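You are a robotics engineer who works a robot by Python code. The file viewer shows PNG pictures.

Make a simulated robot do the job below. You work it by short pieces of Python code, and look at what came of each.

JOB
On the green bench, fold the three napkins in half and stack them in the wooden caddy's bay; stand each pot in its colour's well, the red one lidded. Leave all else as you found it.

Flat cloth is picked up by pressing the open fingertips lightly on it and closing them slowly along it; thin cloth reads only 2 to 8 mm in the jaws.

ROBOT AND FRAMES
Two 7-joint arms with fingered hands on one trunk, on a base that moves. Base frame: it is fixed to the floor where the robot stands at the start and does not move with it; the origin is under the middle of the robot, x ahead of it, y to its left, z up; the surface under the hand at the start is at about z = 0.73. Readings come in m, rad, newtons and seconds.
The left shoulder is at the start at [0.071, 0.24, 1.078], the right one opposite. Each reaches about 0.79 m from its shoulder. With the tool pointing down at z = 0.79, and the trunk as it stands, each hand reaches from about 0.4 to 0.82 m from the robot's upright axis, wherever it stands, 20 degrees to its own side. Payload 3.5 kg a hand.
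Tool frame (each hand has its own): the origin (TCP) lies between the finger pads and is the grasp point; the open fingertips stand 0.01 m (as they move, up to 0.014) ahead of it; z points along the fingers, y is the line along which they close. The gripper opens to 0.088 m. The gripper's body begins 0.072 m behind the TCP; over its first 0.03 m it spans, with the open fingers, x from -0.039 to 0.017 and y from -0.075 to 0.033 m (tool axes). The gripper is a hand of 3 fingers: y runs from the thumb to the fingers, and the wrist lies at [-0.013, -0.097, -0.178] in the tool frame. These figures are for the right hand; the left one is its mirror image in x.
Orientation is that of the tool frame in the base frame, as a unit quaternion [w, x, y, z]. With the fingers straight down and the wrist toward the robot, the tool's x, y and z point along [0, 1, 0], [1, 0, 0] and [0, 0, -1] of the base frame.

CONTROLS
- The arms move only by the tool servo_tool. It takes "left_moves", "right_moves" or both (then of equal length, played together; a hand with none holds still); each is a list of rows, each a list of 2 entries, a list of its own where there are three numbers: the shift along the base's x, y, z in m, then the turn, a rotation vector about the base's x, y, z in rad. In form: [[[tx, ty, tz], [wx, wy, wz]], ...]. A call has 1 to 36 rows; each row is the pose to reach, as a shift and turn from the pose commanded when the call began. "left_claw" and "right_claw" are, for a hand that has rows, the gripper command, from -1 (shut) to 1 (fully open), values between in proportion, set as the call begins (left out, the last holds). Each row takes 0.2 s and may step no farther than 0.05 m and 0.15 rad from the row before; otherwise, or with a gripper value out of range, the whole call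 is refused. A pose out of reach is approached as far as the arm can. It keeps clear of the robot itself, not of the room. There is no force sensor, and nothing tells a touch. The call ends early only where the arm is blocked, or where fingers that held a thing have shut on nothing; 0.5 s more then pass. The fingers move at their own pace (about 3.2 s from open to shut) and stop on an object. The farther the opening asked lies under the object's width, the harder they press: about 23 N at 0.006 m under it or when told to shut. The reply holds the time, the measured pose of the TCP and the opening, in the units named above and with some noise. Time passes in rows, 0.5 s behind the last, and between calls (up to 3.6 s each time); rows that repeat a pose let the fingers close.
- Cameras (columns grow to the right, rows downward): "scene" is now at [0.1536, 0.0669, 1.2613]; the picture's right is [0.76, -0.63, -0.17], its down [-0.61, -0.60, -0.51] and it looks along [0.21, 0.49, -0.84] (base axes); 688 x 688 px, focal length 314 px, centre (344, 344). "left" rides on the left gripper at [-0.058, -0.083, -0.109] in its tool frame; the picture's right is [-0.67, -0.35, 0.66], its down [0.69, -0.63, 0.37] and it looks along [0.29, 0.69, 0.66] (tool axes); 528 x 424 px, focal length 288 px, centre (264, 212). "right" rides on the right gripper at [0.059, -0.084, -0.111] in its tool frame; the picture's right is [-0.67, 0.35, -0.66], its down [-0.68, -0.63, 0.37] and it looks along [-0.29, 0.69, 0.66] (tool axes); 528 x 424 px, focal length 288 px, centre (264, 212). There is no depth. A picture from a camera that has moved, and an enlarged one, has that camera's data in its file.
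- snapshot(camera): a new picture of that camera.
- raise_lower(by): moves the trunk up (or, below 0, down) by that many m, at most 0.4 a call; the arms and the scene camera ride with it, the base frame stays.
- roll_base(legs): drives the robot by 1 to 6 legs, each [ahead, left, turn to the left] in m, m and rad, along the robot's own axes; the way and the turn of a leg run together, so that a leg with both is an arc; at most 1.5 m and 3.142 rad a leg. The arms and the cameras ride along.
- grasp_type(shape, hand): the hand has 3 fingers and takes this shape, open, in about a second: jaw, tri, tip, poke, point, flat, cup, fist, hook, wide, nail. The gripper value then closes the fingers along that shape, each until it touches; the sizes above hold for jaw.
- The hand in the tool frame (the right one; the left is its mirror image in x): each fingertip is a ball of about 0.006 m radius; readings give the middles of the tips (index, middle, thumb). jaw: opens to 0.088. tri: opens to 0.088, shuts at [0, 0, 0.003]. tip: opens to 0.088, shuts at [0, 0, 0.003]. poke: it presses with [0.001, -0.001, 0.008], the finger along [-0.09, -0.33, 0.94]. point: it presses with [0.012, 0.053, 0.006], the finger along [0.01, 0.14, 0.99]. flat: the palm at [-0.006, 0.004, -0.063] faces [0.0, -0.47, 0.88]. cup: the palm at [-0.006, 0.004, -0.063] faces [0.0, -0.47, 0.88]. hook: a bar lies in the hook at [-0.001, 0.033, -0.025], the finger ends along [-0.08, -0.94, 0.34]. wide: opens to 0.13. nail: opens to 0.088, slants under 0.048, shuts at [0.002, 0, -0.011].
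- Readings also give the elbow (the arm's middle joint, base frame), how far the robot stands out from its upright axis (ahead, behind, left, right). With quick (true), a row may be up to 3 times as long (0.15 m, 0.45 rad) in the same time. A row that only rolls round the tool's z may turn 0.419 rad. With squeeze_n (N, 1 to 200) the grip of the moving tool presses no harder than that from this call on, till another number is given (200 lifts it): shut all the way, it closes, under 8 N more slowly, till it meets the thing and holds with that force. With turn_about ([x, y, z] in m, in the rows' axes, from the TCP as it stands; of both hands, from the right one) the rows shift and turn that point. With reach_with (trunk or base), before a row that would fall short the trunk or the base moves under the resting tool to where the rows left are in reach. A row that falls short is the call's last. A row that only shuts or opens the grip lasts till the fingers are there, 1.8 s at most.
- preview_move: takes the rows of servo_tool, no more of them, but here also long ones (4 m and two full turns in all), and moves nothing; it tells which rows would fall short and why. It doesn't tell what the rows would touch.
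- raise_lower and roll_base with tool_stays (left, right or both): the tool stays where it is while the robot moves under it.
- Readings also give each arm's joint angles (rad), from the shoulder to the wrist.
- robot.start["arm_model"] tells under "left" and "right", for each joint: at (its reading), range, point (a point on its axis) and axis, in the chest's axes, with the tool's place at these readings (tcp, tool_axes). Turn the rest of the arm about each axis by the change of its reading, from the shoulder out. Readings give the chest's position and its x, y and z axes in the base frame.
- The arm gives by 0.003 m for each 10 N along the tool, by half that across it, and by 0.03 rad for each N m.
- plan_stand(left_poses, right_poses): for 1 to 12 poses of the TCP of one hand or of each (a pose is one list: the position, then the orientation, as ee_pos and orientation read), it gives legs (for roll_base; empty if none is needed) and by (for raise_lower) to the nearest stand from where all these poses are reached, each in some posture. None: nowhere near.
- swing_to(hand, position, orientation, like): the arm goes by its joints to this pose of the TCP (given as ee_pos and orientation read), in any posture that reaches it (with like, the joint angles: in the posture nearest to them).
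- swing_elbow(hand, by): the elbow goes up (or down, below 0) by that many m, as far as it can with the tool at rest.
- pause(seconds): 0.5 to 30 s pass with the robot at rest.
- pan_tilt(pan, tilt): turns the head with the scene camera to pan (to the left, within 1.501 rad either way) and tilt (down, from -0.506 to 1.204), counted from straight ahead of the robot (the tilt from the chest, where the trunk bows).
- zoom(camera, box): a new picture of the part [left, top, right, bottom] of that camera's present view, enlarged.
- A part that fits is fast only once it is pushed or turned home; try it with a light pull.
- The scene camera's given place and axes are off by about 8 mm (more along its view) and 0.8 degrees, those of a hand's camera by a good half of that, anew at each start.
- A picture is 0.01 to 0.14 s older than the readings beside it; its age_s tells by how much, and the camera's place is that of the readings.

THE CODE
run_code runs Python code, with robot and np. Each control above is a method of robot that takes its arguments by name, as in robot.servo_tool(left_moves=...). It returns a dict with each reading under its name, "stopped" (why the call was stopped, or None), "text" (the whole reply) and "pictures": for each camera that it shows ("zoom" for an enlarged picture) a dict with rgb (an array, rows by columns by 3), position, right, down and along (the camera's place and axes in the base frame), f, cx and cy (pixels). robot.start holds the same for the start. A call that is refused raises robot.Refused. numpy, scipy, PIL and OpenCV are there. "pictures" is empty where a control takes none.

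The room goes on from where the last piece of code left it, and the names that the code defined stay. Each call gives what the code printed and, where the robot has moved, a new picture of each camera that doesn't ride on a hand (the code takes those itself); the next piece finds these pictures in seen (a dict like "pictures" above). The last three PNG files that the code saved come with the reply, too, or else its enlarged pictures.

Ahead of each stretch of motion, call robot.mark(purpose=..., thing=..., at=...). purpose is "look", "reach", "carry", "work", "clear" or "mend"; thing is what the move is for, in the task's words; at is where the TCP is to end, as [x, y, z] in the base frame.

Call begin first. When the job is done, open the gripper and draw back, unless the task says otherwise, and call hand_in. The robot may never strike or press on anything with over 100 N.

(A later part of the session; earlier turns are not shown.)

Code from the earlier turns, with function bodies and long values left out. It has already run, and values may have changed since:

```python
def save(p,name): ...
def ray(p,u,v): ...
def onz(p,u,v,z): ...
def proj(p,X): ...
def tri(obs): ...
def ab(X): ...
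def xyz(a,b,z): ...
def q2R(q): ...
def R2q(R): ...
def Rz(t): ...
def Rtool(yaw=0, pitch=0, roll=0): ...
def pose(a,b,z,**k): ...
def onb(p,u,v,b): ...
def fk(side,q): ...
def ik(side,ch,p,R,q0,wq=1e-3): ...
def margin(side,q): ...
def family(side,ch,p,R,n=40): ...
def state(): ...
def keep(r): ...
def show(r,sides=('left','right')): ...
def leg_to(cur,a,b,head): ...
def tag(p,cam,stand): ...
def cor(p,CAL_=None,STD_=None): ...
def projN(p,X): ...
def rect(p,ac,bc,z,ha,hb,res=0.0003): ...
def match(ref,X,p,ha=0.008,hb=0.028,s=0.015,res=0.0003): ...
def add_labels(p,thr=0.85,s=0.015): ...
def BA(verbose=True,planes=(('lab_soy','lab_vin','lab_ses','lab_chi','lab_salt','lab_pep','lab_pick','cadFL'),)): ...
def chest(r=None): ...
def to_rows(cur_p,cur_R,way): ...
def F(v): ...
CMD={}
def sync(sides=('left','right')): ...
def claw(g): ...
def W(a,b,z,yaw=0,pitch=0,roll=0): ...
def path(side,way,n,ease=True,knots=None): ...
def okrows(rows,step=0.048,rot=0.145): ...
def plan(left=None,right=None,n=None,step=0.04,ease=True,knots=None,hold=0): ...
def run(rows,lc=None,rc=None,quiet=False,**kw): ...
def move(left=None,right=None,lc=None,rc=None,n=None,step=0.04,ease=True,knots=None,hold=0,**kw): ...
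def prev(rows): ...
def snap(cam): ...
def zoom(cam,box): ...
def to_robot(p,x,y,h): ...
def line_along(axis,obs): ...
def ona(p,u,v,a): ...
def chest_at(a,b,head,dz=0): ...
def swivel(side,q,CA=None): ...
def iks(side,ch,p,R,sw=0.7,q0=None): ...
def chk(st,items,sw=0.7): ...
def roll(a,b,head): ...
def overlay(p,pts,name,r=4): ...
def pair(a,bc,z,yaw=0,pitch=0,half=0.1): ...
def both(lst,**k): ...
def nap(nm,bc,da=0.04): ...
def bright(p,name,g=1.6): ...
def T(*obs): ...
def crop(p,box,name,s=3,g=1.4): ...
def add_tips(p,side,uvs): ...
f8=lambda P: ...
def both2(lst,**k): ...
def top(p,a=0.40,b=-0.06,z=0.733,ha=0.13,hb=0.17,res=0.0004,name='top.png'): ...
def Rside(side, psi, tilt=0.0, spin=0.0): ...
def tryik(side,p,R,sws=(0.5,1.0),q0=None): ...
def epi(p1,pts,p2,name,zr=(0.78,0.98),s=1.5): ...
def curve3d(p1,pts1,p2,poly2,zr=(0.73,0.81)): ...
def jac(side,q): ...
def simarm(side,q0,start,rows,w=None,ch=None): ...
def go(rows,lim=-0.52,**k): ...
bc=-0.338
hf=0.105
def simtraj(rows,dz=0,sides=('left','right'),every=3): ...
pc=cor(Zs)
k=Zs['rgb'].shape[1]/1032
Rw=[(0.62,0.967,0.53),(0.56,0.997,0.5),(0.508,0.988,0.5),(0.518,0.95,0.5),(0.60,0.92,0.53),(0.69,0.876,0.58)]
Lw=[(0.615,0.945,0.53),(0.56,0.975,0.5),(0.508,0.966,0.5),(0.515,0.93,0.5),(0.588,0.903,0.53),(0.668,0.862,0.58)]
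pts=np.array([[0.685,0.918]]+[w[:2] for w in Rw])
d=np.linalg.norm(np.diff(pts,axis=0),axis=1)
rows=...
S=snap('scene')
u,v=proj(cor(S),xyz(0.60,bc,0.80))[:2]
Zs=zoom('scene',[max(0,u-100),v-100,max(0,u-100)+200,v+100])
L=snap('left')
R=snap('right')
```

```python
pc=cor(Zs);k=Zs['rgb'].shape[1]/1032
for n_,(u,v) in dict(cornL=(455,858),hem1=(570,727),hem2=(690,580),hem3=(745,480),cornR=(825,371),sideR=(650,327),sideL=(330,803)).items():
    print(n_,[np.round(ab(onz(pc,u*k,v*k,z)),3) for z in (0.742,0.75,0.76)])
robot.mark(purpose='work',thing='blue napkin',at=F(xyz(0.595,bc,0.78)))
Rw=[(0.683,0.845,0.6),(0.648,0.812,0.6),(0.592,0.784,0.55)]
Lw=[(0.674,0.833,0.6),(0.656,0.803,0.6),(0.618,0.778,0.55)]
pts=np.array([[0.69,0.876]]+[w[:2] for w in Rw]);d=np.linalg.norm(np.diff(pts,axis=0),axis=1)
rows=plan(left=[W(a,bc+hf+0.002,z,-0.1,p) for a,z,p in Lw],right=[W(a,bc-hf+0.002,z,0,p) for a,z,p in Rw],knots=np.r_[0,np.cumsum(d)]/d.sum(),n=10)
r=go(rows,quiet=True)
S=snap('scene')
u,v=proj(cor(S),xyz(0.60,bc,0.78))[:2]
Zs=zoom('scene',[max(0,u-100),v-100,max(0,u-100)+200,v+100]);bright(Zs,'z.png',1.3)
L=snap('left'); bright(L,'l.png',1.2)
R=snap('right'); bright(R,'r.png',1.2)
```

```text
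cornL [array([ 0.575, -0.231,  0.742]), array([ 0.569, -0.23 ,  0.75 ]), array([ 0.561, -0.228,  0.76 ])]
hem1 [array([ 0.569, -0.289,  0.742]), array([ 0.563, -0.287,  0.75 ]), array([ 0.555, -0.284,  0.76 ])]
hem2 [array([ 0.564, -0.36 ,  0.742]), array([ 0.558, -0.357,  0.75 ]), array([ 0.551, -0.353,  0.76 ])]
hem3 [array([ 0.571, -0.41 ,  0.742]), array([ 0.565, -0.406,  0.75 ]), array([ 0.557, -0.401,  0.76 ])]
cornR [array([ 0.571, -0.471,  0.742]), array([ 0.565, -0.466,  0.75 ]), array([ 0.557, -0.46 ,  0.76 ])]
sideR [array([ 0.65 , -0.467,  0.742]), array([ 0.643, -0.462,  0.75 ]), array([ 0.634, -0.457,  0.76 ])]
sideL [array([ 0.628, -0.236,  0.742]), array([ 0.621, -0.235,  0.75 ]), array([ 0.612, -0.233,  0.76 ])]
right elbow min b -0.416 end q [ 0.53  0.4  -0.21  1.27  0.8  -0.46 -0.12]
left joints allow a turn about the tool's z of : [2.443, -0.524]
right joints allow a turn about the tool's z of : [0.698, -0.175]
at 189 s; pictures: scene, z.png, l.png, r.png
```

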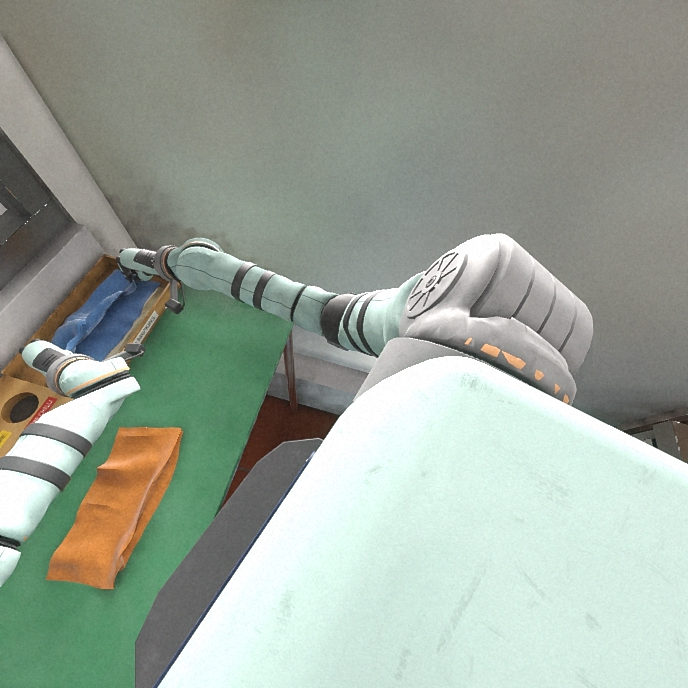

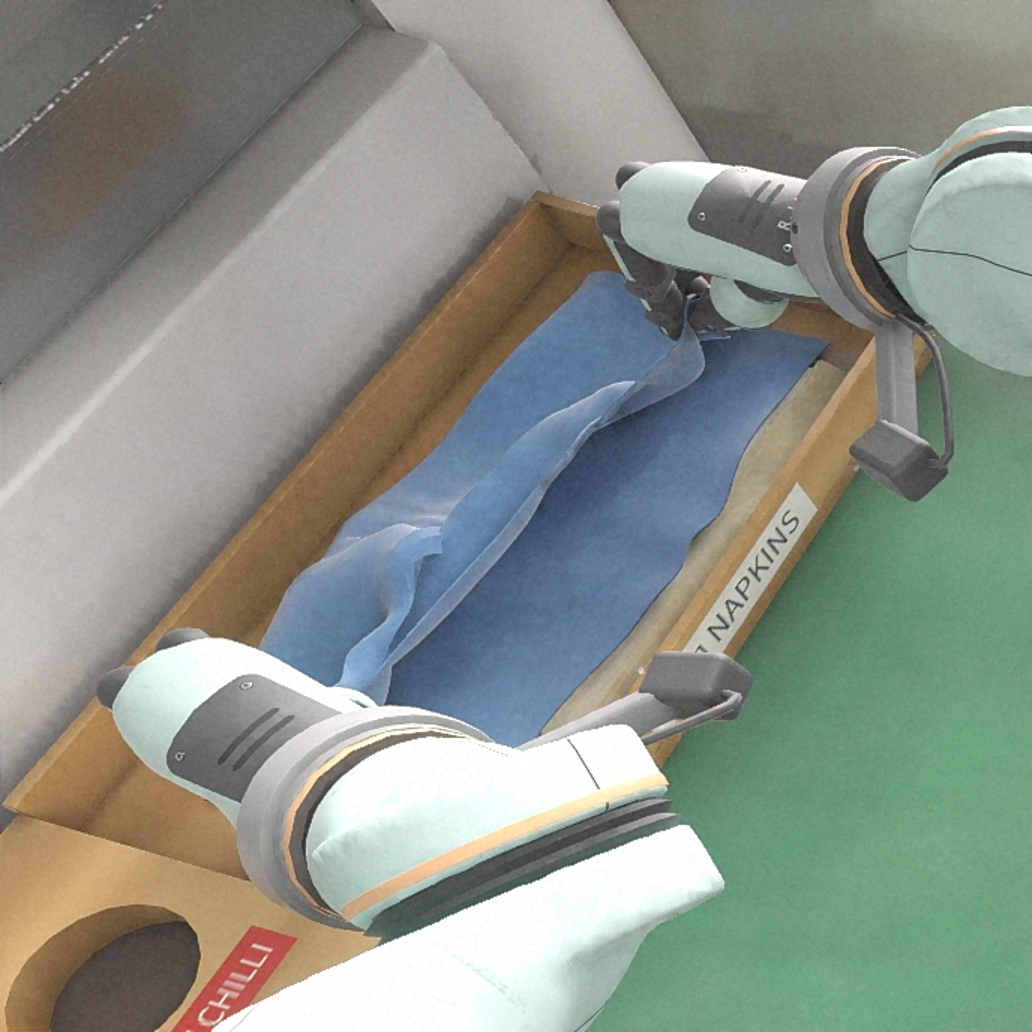

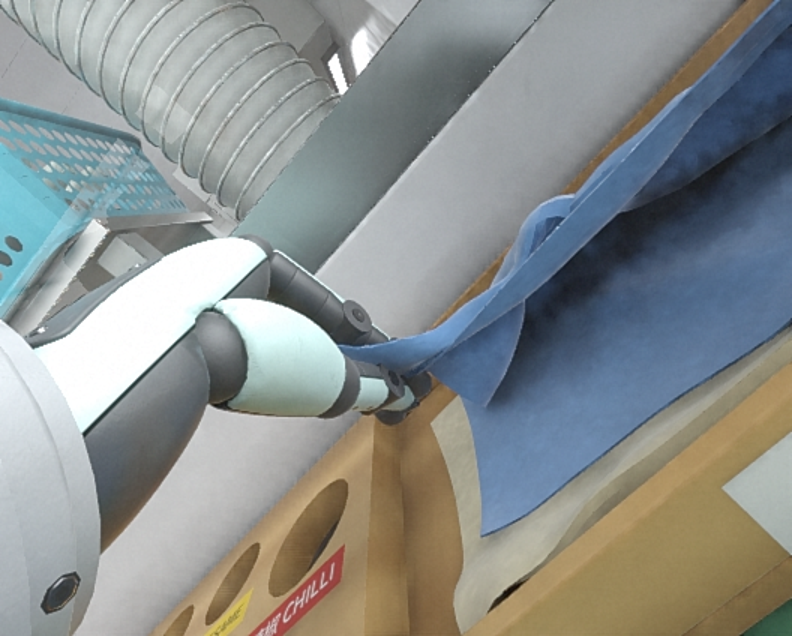

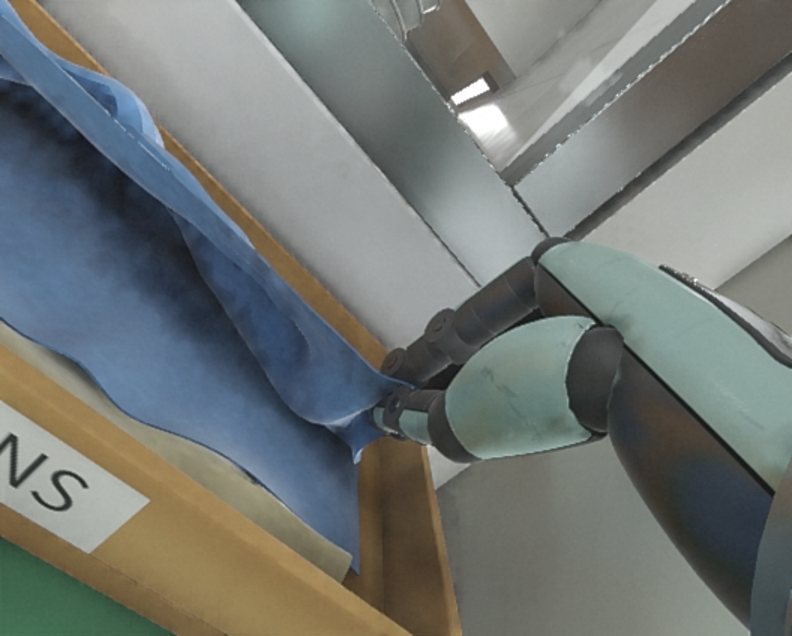

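```python
pc=cor(Zs);k=Zs['rgb'].shape[1]/1032
for n_,(u,v) in dict(foldR=(592,272),fold1=(500,365),fold2=(430,460),fold3=(340,528),fold4=(295,582),foldL=(260,645),edgeM=(520,530),edgeR=(690,380),edgeL=(400,650),wr=(430,530)).items():
    print(n_,[np.round(ab(onz(pc,u*k,v*k,z)),3) for z in (0.745,0.76,0.785)])
Z2=zoom('left',[220,60,500,380]);bright(Z2,'zl.png',1.4)
Z3=zoom('right',[0,0,300,390]);bright(Z3,'zr.png',1.4)
```

```text
foldR [array([ 0.676, -0.468,  0.745]), array([ 0.662, -0.46 ,  0.76 ]), array([ 0.638, -0.446,  0.785])]
fold1 [array([ 0.681, -0.413,  0.745]), array([ 0.666, -0.406,  0.76 ]), array([ 0.643, -0.394,  0.785])]
fold2 [array([ 0.677, -0.363,  0.745]), array([ 0.663, -0.357,  0.76 ]), array([ 0.639, -0.348,  0.785])]
fold3 [array([ 0.688, -0.325,  0.745]), array([ 0.673, -0.32 ,  0.76 ]), array([ 0.649, -0.312,  0.785])]
fold4 [array([ 0.687, -0.299,  0.745]), array([ 0.673, -0.295,  0.76 ]), array([ 0.649, -0.288,  0.785])]
foldL [array([ 0.681, -0.272,  0.745]), array([ 0.667, -0.269,  0.76 ]), array([ 0.643, -0.263,  0.785])]
edgeM [array([ 0.626, -0.346,  0.745]), array([ 0.613, -0.341,  0.76 ]), array([ 0.592, -0.331,  0.785])]
edgeR [array([ 0.607, -0.432,  0.745]), array([ 0.595, -0.424,  0.76 ]), array([ 0.574, -0.411,  0.785])]
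edgeL [array([ 0.634, -0.286,  0.745]), array([ 0.621, -0.282,  0.76 ]), array([ 0.599, -0.276,  0.785])]
wr [array([ 0.657, -0.335,  0.745]), array([ 0.643, -0.33 ,  0.76 ]), array([ 0.62 , -0.321,  0.785])]
at 189 s; pictures: zl.png, zr.png
```

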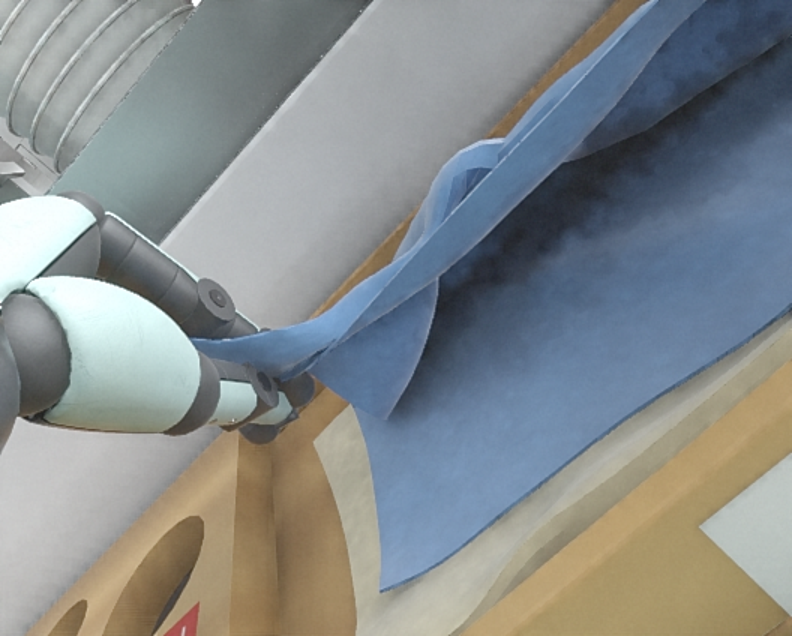

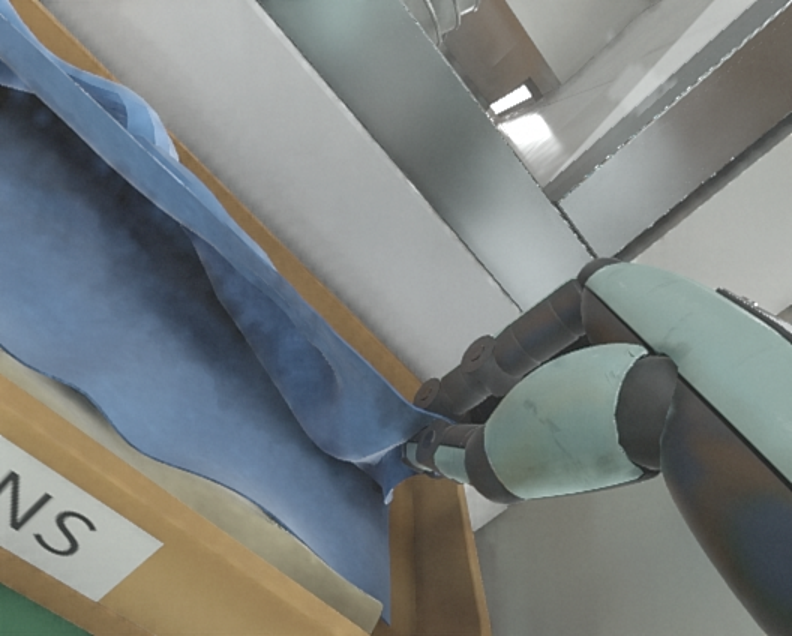

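```python
rows=plan(left=[W(0.587,bc+hf+0.004,0.777,-0.1,0.6)],right=[W(0.568,bc-hf+0.001,0.781,0,0.6)],n=4)
r=go(rows,quiet=True)
S=snap('scene')
u,v=proj(cor(S),xyz(0.60,bc,0.78))[:2]
Zs=zoom('scene',[max(0,u-100),v-100,max(0,u-100)+200,v+100]);bright(Zs,'z.png',1.3)
L=snap('left'); bright(L,'l.png',1.2)
R=snap('right'); bright(R,'r.png',1.2)
```

```text
right elbow min b -0.416 end q [ 0.43  0.41 -0.2   1.35  0.82 -0.4  -0.18]
left joints allow a turn about the tool's z of : [2.967, -0.698]
right joints allow a turn about the tool's z of : [0.524, -0.175]
at 190 s; pictures: scene, z.png, l.png, r.png
```

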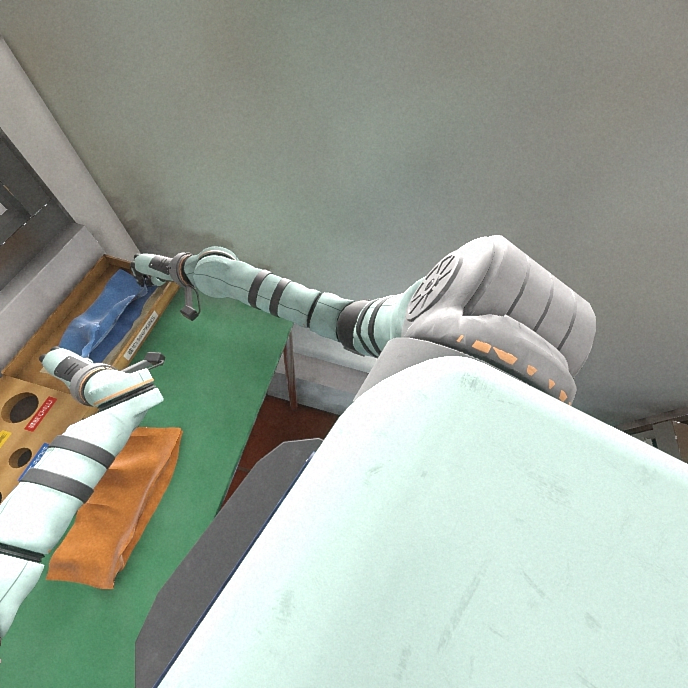

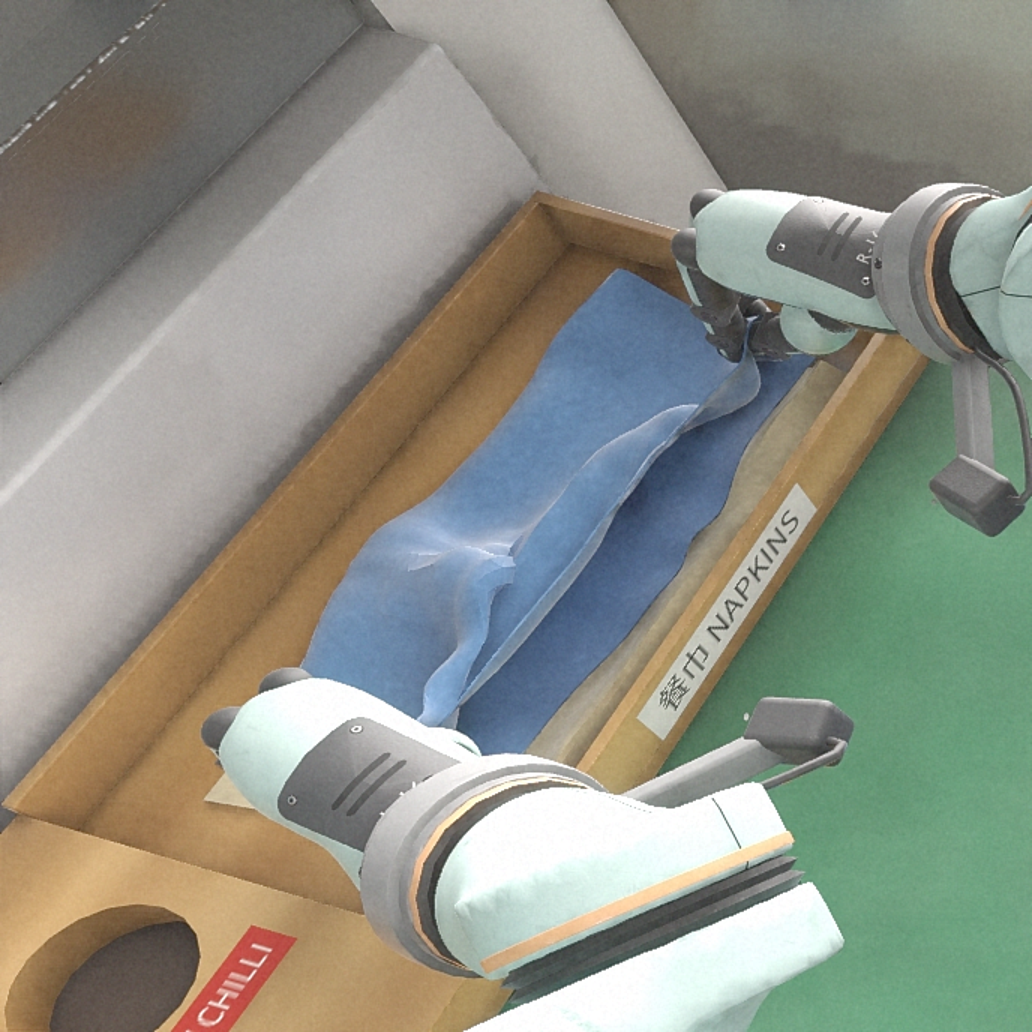

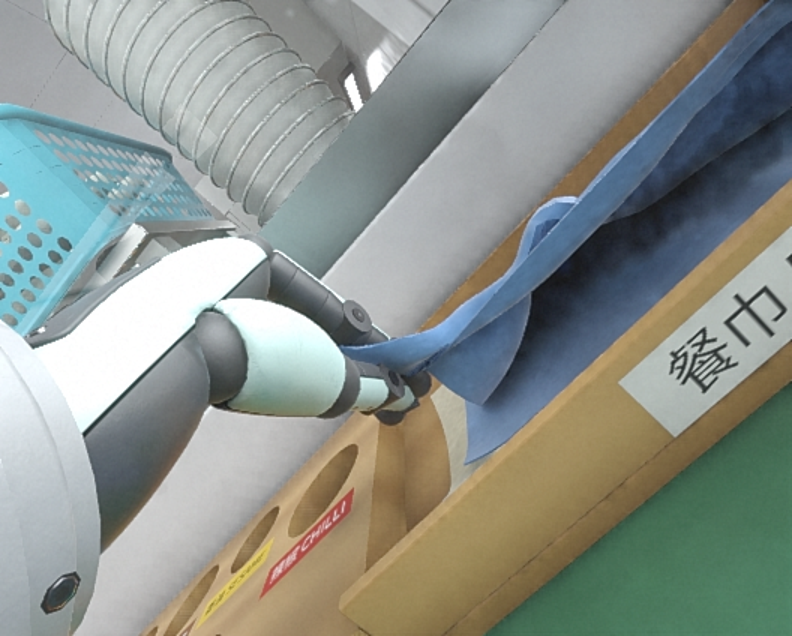

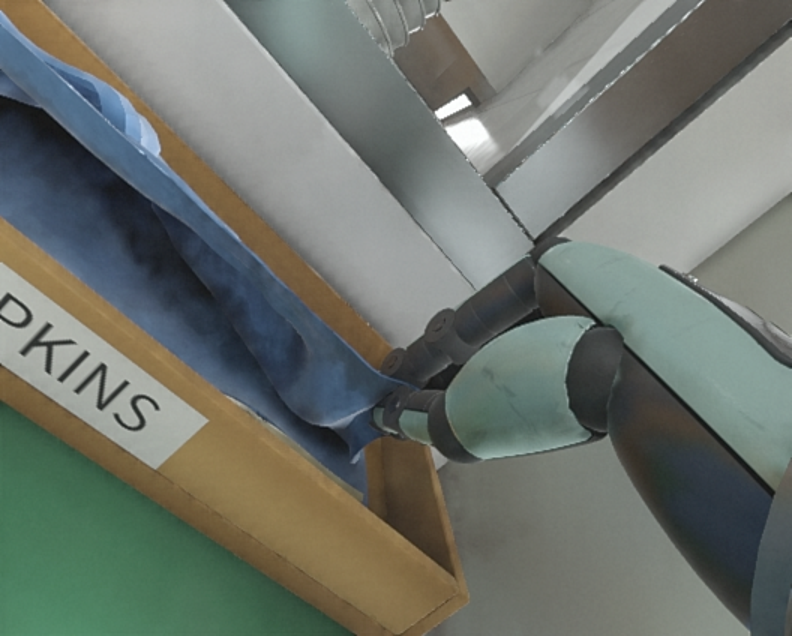

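```python
robot.mark(purpose='clear',thing='blue napkin',at=F(xyz(0.48,bc,0.86)))
pl,pr=CMD['left'],CMD['right']
r0=[[[0,0,0],[0,0,0]]]*3
rows=plan(left=[W(0.565,bc+hf+0.012,0.786,-0.1,0.6),W(0.53,bc+hf+0.03,0.815,-0.1,0.55),W(0.47,bc+hf+0.07,0.86,-0.05,0.4)],
          right=[W(0.548,bc-hf-0.004,0.791,0,0.6),W(0.52,bc-hf-0.004,0.82,0,0.55),W(0.47,bc-hf+0.02,0.86,0,0.4)],n=9)
rows={s:r0+v for s,v in rows.items()}
r=go(rows,lc=claw(0.026),rc=claw(0.026),quiet=True)
S=snap('scene')
u,v=proj(cor(S),xyz(0.60,bc,0.76))[:2]
Zs=zoom('scene',[max(0,u-100),v-100,max(0,u-100)+200,v+100]);bright(Zs,'z.png',1.3)
L=snap('left'); bright(L,'l.png',1.2)
R=snap('right'); bright(R,'r.png',1.2)
```

```text
right elbow min b -0.42 end q [ 0.25  0.45 -0.05  1.97  0.82 -1.13  0.3 ]
left joints allow a turn about the tool's z of : [6.283, -0.524]
right joints allow a turn about the tool's z of : [0.873, -4.712]
at 194 s; pictures: scene, z.png, l.png, r.png
```

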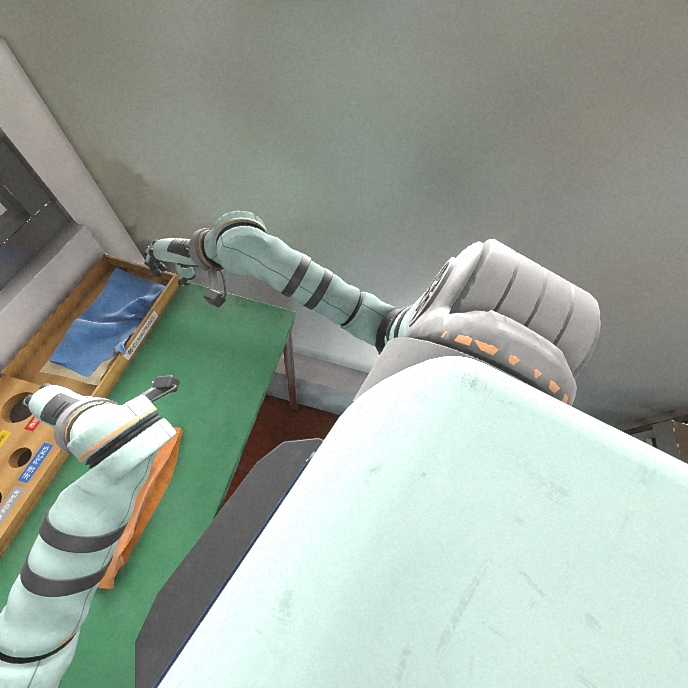

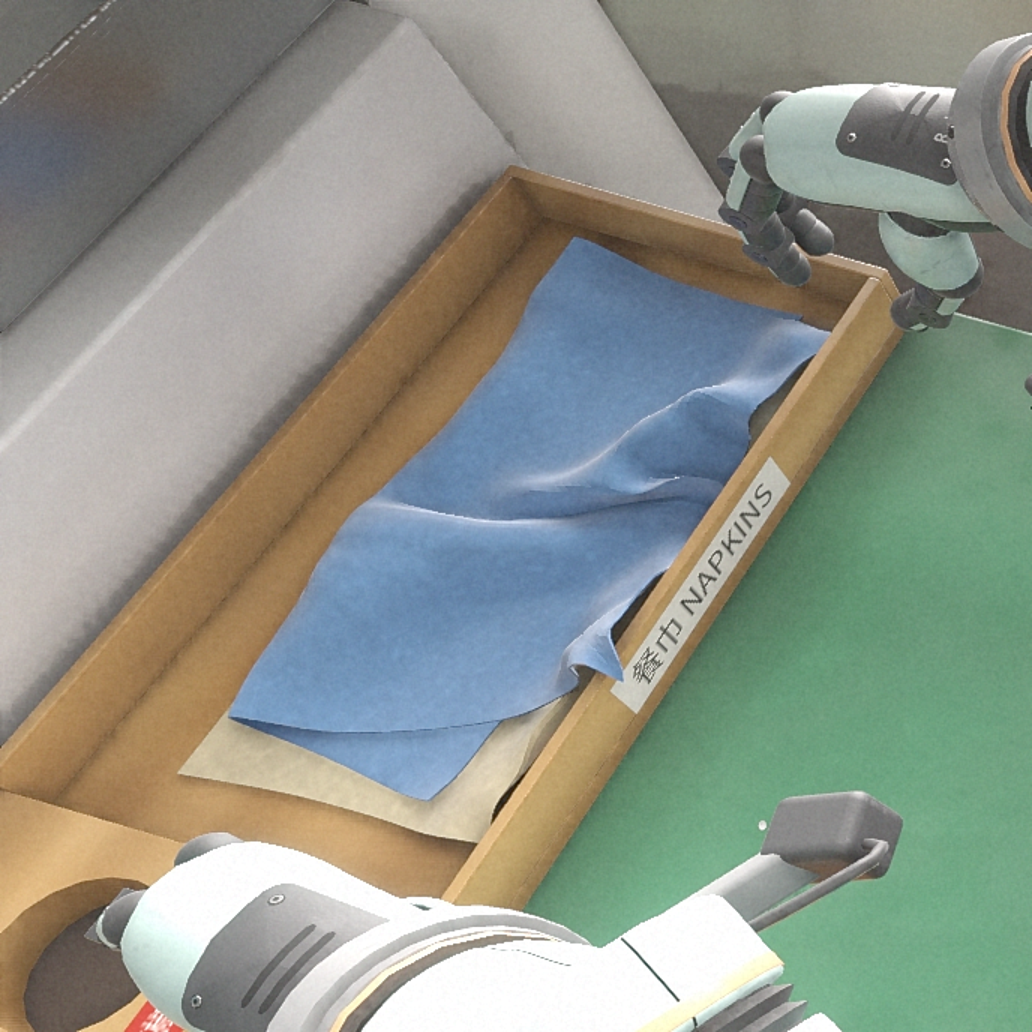

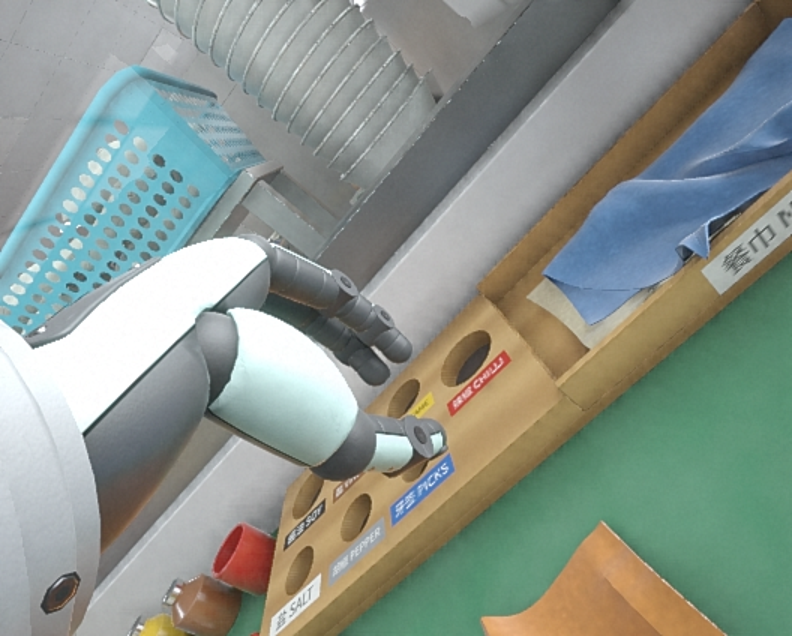

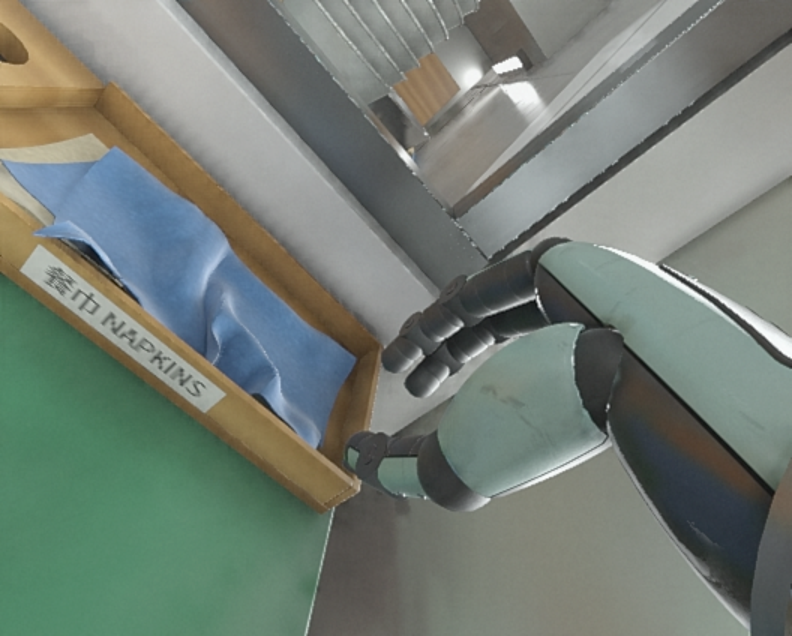

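```python
ZL=zoom('left',[350,70,528,230]);bright(ZL,'zl.png',1.4)
ZR=zoom('right',[0,80,150,230]);bright(ZR,'zr.png',1.4)
u,v=proj(cor(S),xyz(0.56,-0.28,0.76))[:2]
Z2=zoom('scene',[u-45,v-45,u+45,v+45]);bright(Z2,'z.png',1.4)
print(ZL['rgb'].shape,ZR['rgb'].shape,Z2['rgb'].shape)
```

```text
(424, 528, 3) (424, 528, 3) (688, 688, 3)
at 194 s; pictures: zl.png, zr.png, z.png
```

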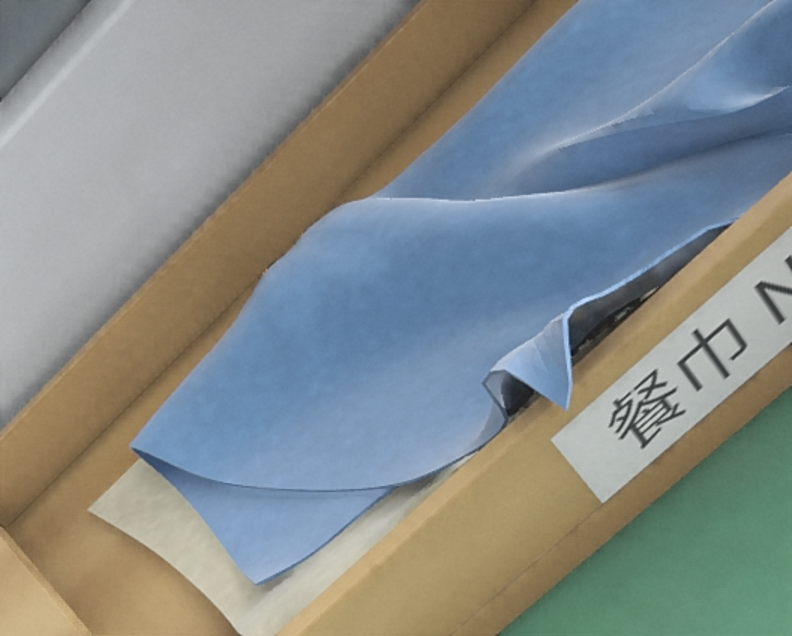

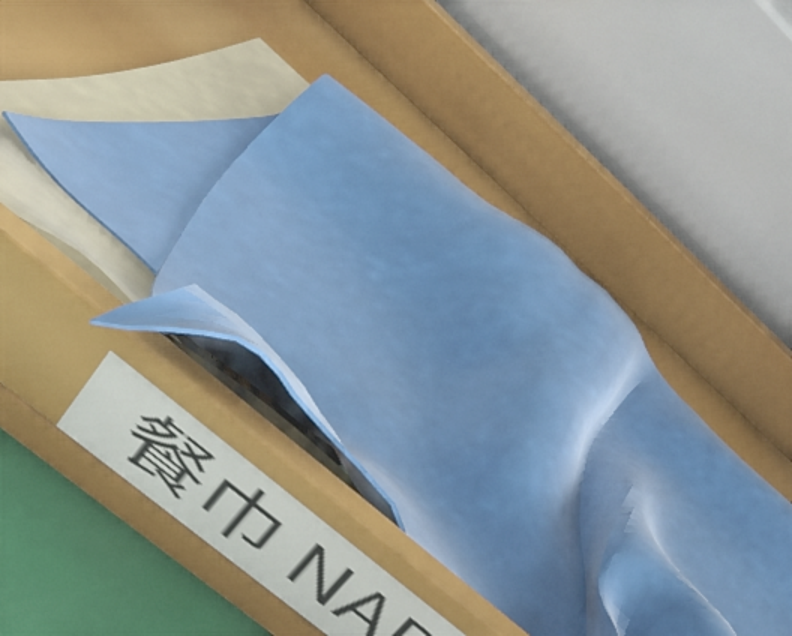

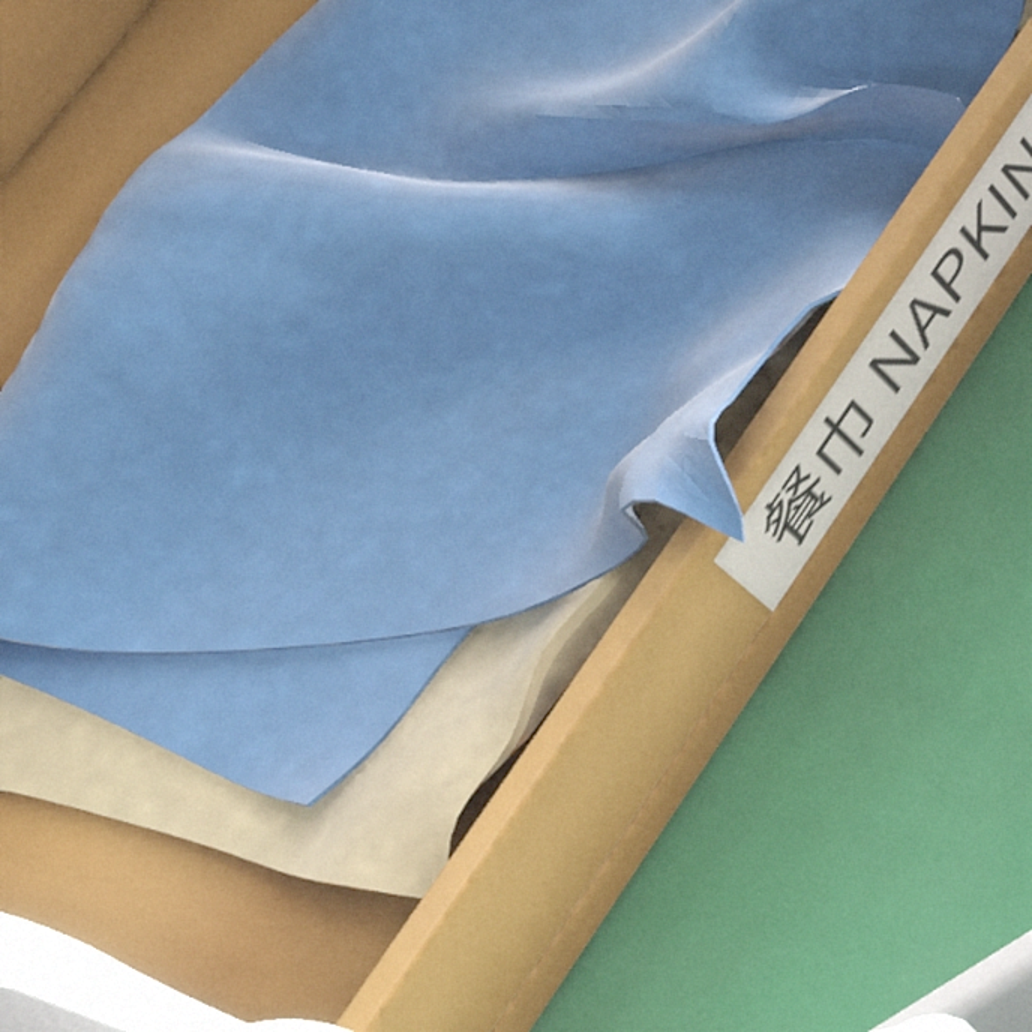

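```python
k=1/1.5
def T3(*o): return T(*[(p,u*k,v*k) for p,u,v in o])
print('tip');T3((ZL,567,410),(ZR,90,322),(Z2,743,541))
print('kinkL');T3((ZL,492,371),(ZR,195,286),(Z2,636,501))
print('kinkR');T3((ZL,566,312),(ZR,250,342),(Z2,713,425))
print('hemL');T3((ZL,256,584),(ZR,3,112),(Z2,309,805))
print('foldL');T3((ZL,131,446),(ZR,325,75),(Zs,229,716))
print('beige far L');T3((ZL,88,510),(ZR,260,39),(Zs,178,773))
print('label TL');T3((ZL,551,440),(ZR,110,351),(Z2,714,561))
print('label BL');T3((ZL,603,501),(ZR,57,425),(Z2,773,610))
print('side edge');curve3d(Z2,[(u*k,v*k) for u,v in [(645,538),(625,510),(560,598),(470,628),(300,648)]],ZL,[(u*k,v*k) for u,v in [(492,371),(483,384),(505,415),(485,445),(440,472),(390,487),(300,492),(200,478),(131,446)]]);
print('top edge');curve3d(Z2,[(u*k,v*k) for u,v in [(740,385),(780,340),(815,303)]],ZR,[(u*k,v*k) for u,v in [(250,342),(290,385),(340,445),(400,520)]]);
pc=cor(Zs)
for n_,(u,v) in dict(foldR=(575,237),hemR=(803,316),topR=(832,333)).items(): print(n_,np.round(ab(onz(pc,u*k,v*k,0.745)),3))
```

```text
tip
[ 0.517  -0.2856  0.7709] 2.6
kinkL
[ 0.5352 -0.2863  0.7735] 1.3
kinkR
[ 0.5285 -0.3001  0.7777] 3.1
hemL
[ 0.5717 -0.2303  0.7448] 1.8
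foldL
[ 0.6488 -0.2366  0.7522] 1.5
beige far L
[ 0.6628 -0.2147  0.7385] 0.8
label TL
[ 0.529  -0.2847  0.7575] 1.9
label BL
[ 0.5288 -0.2849  0.7381] 2.2
side edge
(430, 359) [ 0.5414 -0.2848  0.7585] 0.3
(417, 340) [ 0.5386 -0.2852  0.77  ] 0.2
(373, 399) [ 0.5572 -0.2743  0.7455] 0.2
(313, 419) [ 0.5699 -0.2659  0.742 ] 0.5
(200, 432) [ 0.5955 -0.2552  0.7385] 0.1
top edge
(493, 257) [ 0.5373 -0.312   0.767 ] 0.3
(520, 227) [ 0.5406 -0.3236  0.761 ] 0.3
(543, 202) [ 0.5408 -0.3325  0.759 ] 1.7
foldR [ 0.675 -0.474  0.745]
hemR [ 0.566 -0.469  0.745]
topR [ 0.55  -0.465  0.745]
at 194 s; pictures: none, as the robot has not moved
```

```python
robot.mark(purpose='mend',thing='blue napkin',at=F(xyz(0.536,-0.295,0.774)))
rows=plan(left=[W(0.505,-0.265,0.83,-0.2,0.4),W(0.526,-0.293,0.797,-0.25,0.4),W(0.536,-0.295,0.7745,-0.25,0.4)],n=8)
r=go(rows,lc=claw(0.052))
ZL=zoom('left',[180,160,400,340]);bright(ZL,'zl.png',1.4)
ZR=zoom('right',[0,60,170,230]);bright(ZR,'zr.png',1.4)
```

```text
left rows 8 err mm [-0.3 -0.4  0. ] tips [[-0.0047, 0.0314, 0.0031], [0.0089, 0.0322, 0.0032], [-0.0004, -0.0335, 0.0031]]
left ab [ 0.5357 -0.2954  0.7745] yaw,pitch,roll [-0.248  0.405 -0.   ] gap 0.0519 elbow [0.362 0.036 0.972] q [1.04, -0.01, -1.246, 1.073, 0.218, -1.511, 2.056]
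t 196.0 base [ 0.0417 -0.0323] -0.308 chest [ 0.0482 -0.0374  1.1605] [0.9896, 0.0649, -0.1287] out [0.6, 0.26, 0.31, 0.44]
left joints allow a turn about the tool's z of : [2.269, -0.349]
at 196 s; pictures: scene, zl.png, zr.png
```

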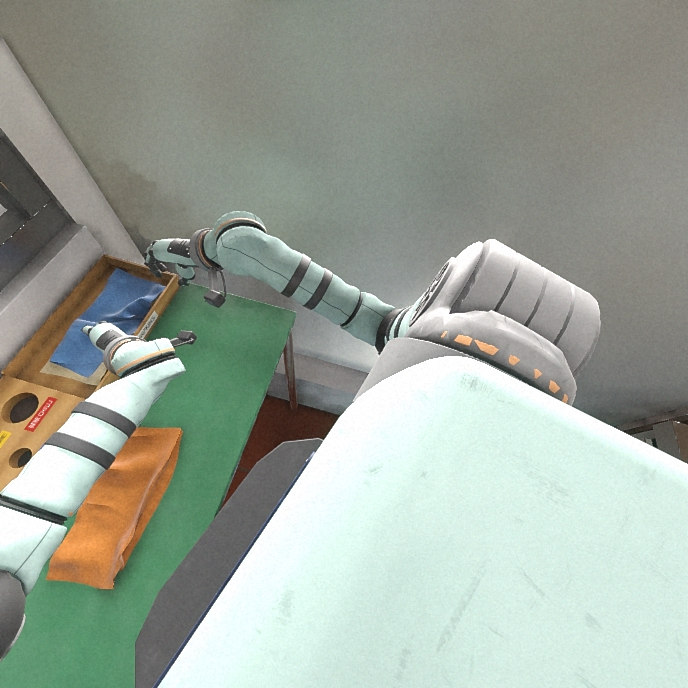

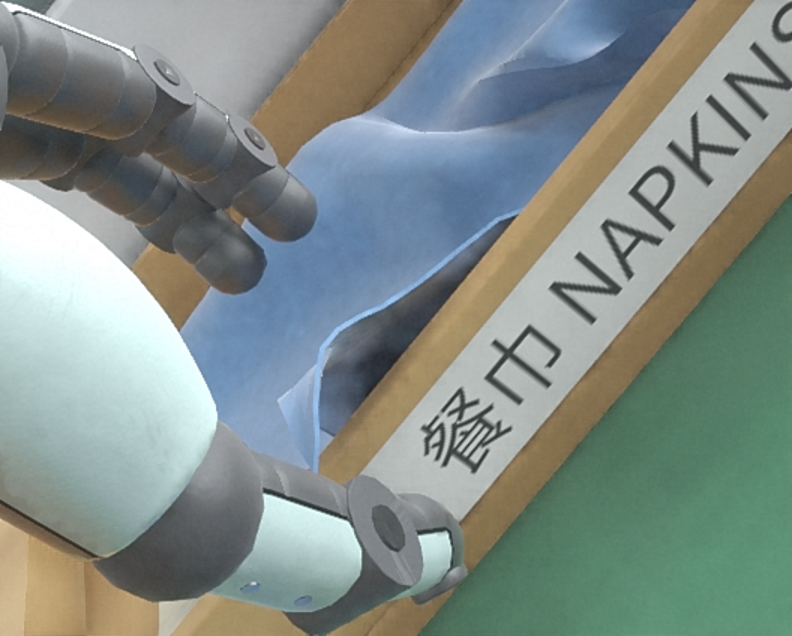

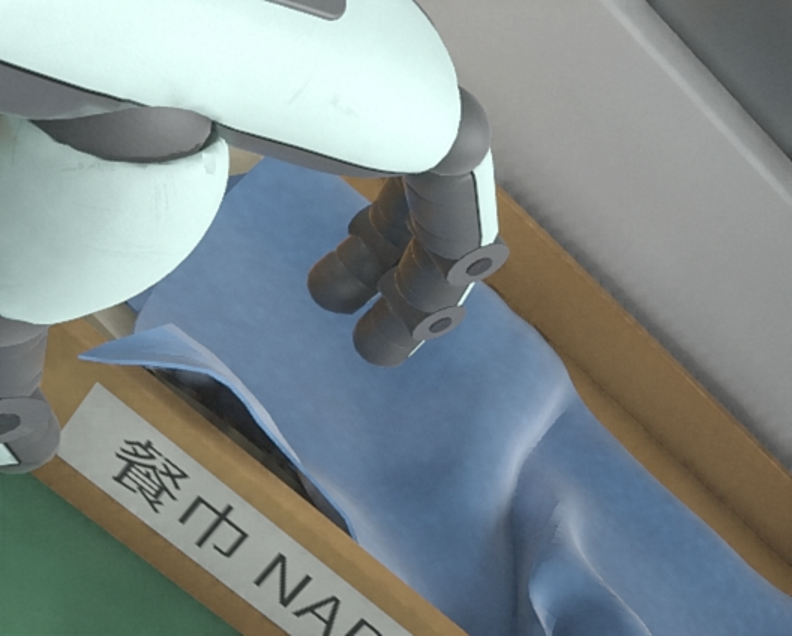

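```python
r=run({'left':[[[0,0,0],[0,0,0]]]*2},lc=-1,quiet=True)
print(r['left_finger_gap'],r['left_fingertips'],r['time_s'])
if r['left_finger_gap']>0.004:
    r=run({'left':[[[0,0,0],[0,0,0]]]*2},quiet=True);print(r['left_finger_gap'])
rows=plan(left=[W(0.552,-0.288,0.805,-0.3,0.4)],n=3)
r=go(rows,quiet=True)
ZL=zoom('left',[180,160,400,340]);bright(ZL,'zl.png',1.4)
R=snap('right');bright(R,'r.png',1.3)
```

```text
left joints allow a turn about the tool's z of : [2.269, -0.349]
0.0 [[-0.0059, -0.0002, 0.003], [0.0086, -0.0041, 0.0017], [-0.0006, -0.0109, 0.0018]] 199.1
left joints allow a turn about the tool's z of : [2.269, -0.698]
at 200 s; pictures: scene, zl.png, r.png
```

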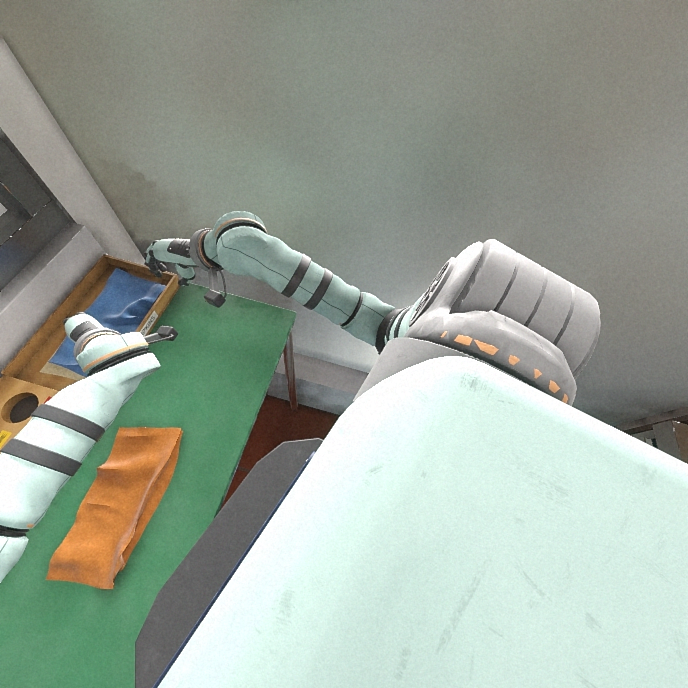

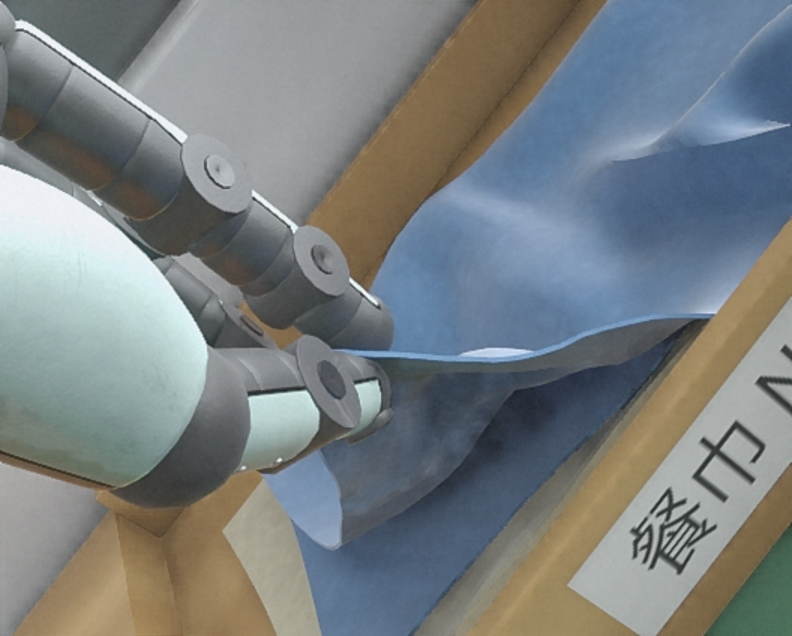

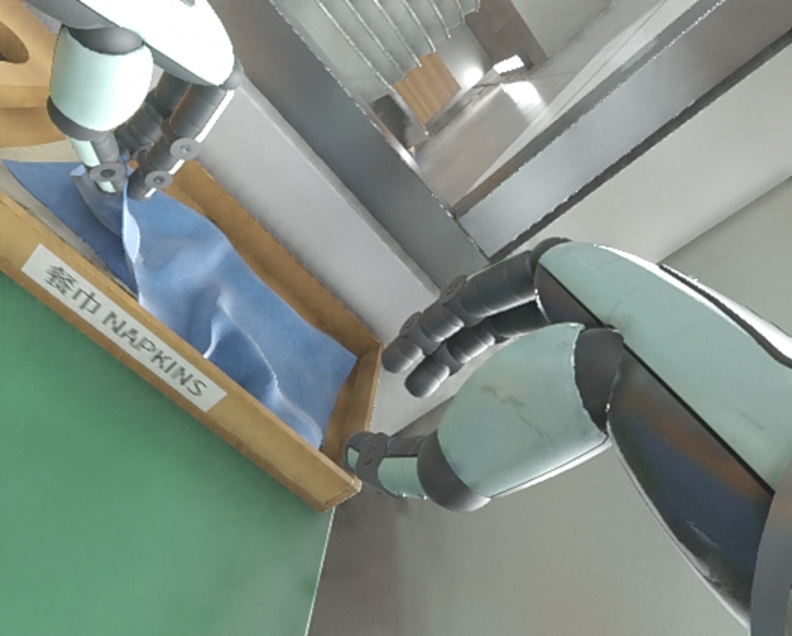

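```python
rows=plan(left=[W(0.59,-0.272,0.845,-0.4,0.45),W(0.642,-0.28,0.848,-0.45,0.5)],n=6)
r=go(rows,quiet=True)
S=snap('scene')
u,v=proj(cor(S),xyz(0.60,bc,0.76))[:2]
Zs=zoom('scene',[max(0,u-100),v-100,max(0,u-100)+200,v+100]);bright(Zs,'z.png',1.3)
L=snap('left'); bright(L,'l.png',1.3)
R=zoom('right',[0,20,300,340]); bright(R,'r.png',1.3)
```

```text
left joints allow a turn about the tool's z of : [1.745, -1.047]
at 203 s; pictures: scene, z.png, l.png, r.png
```

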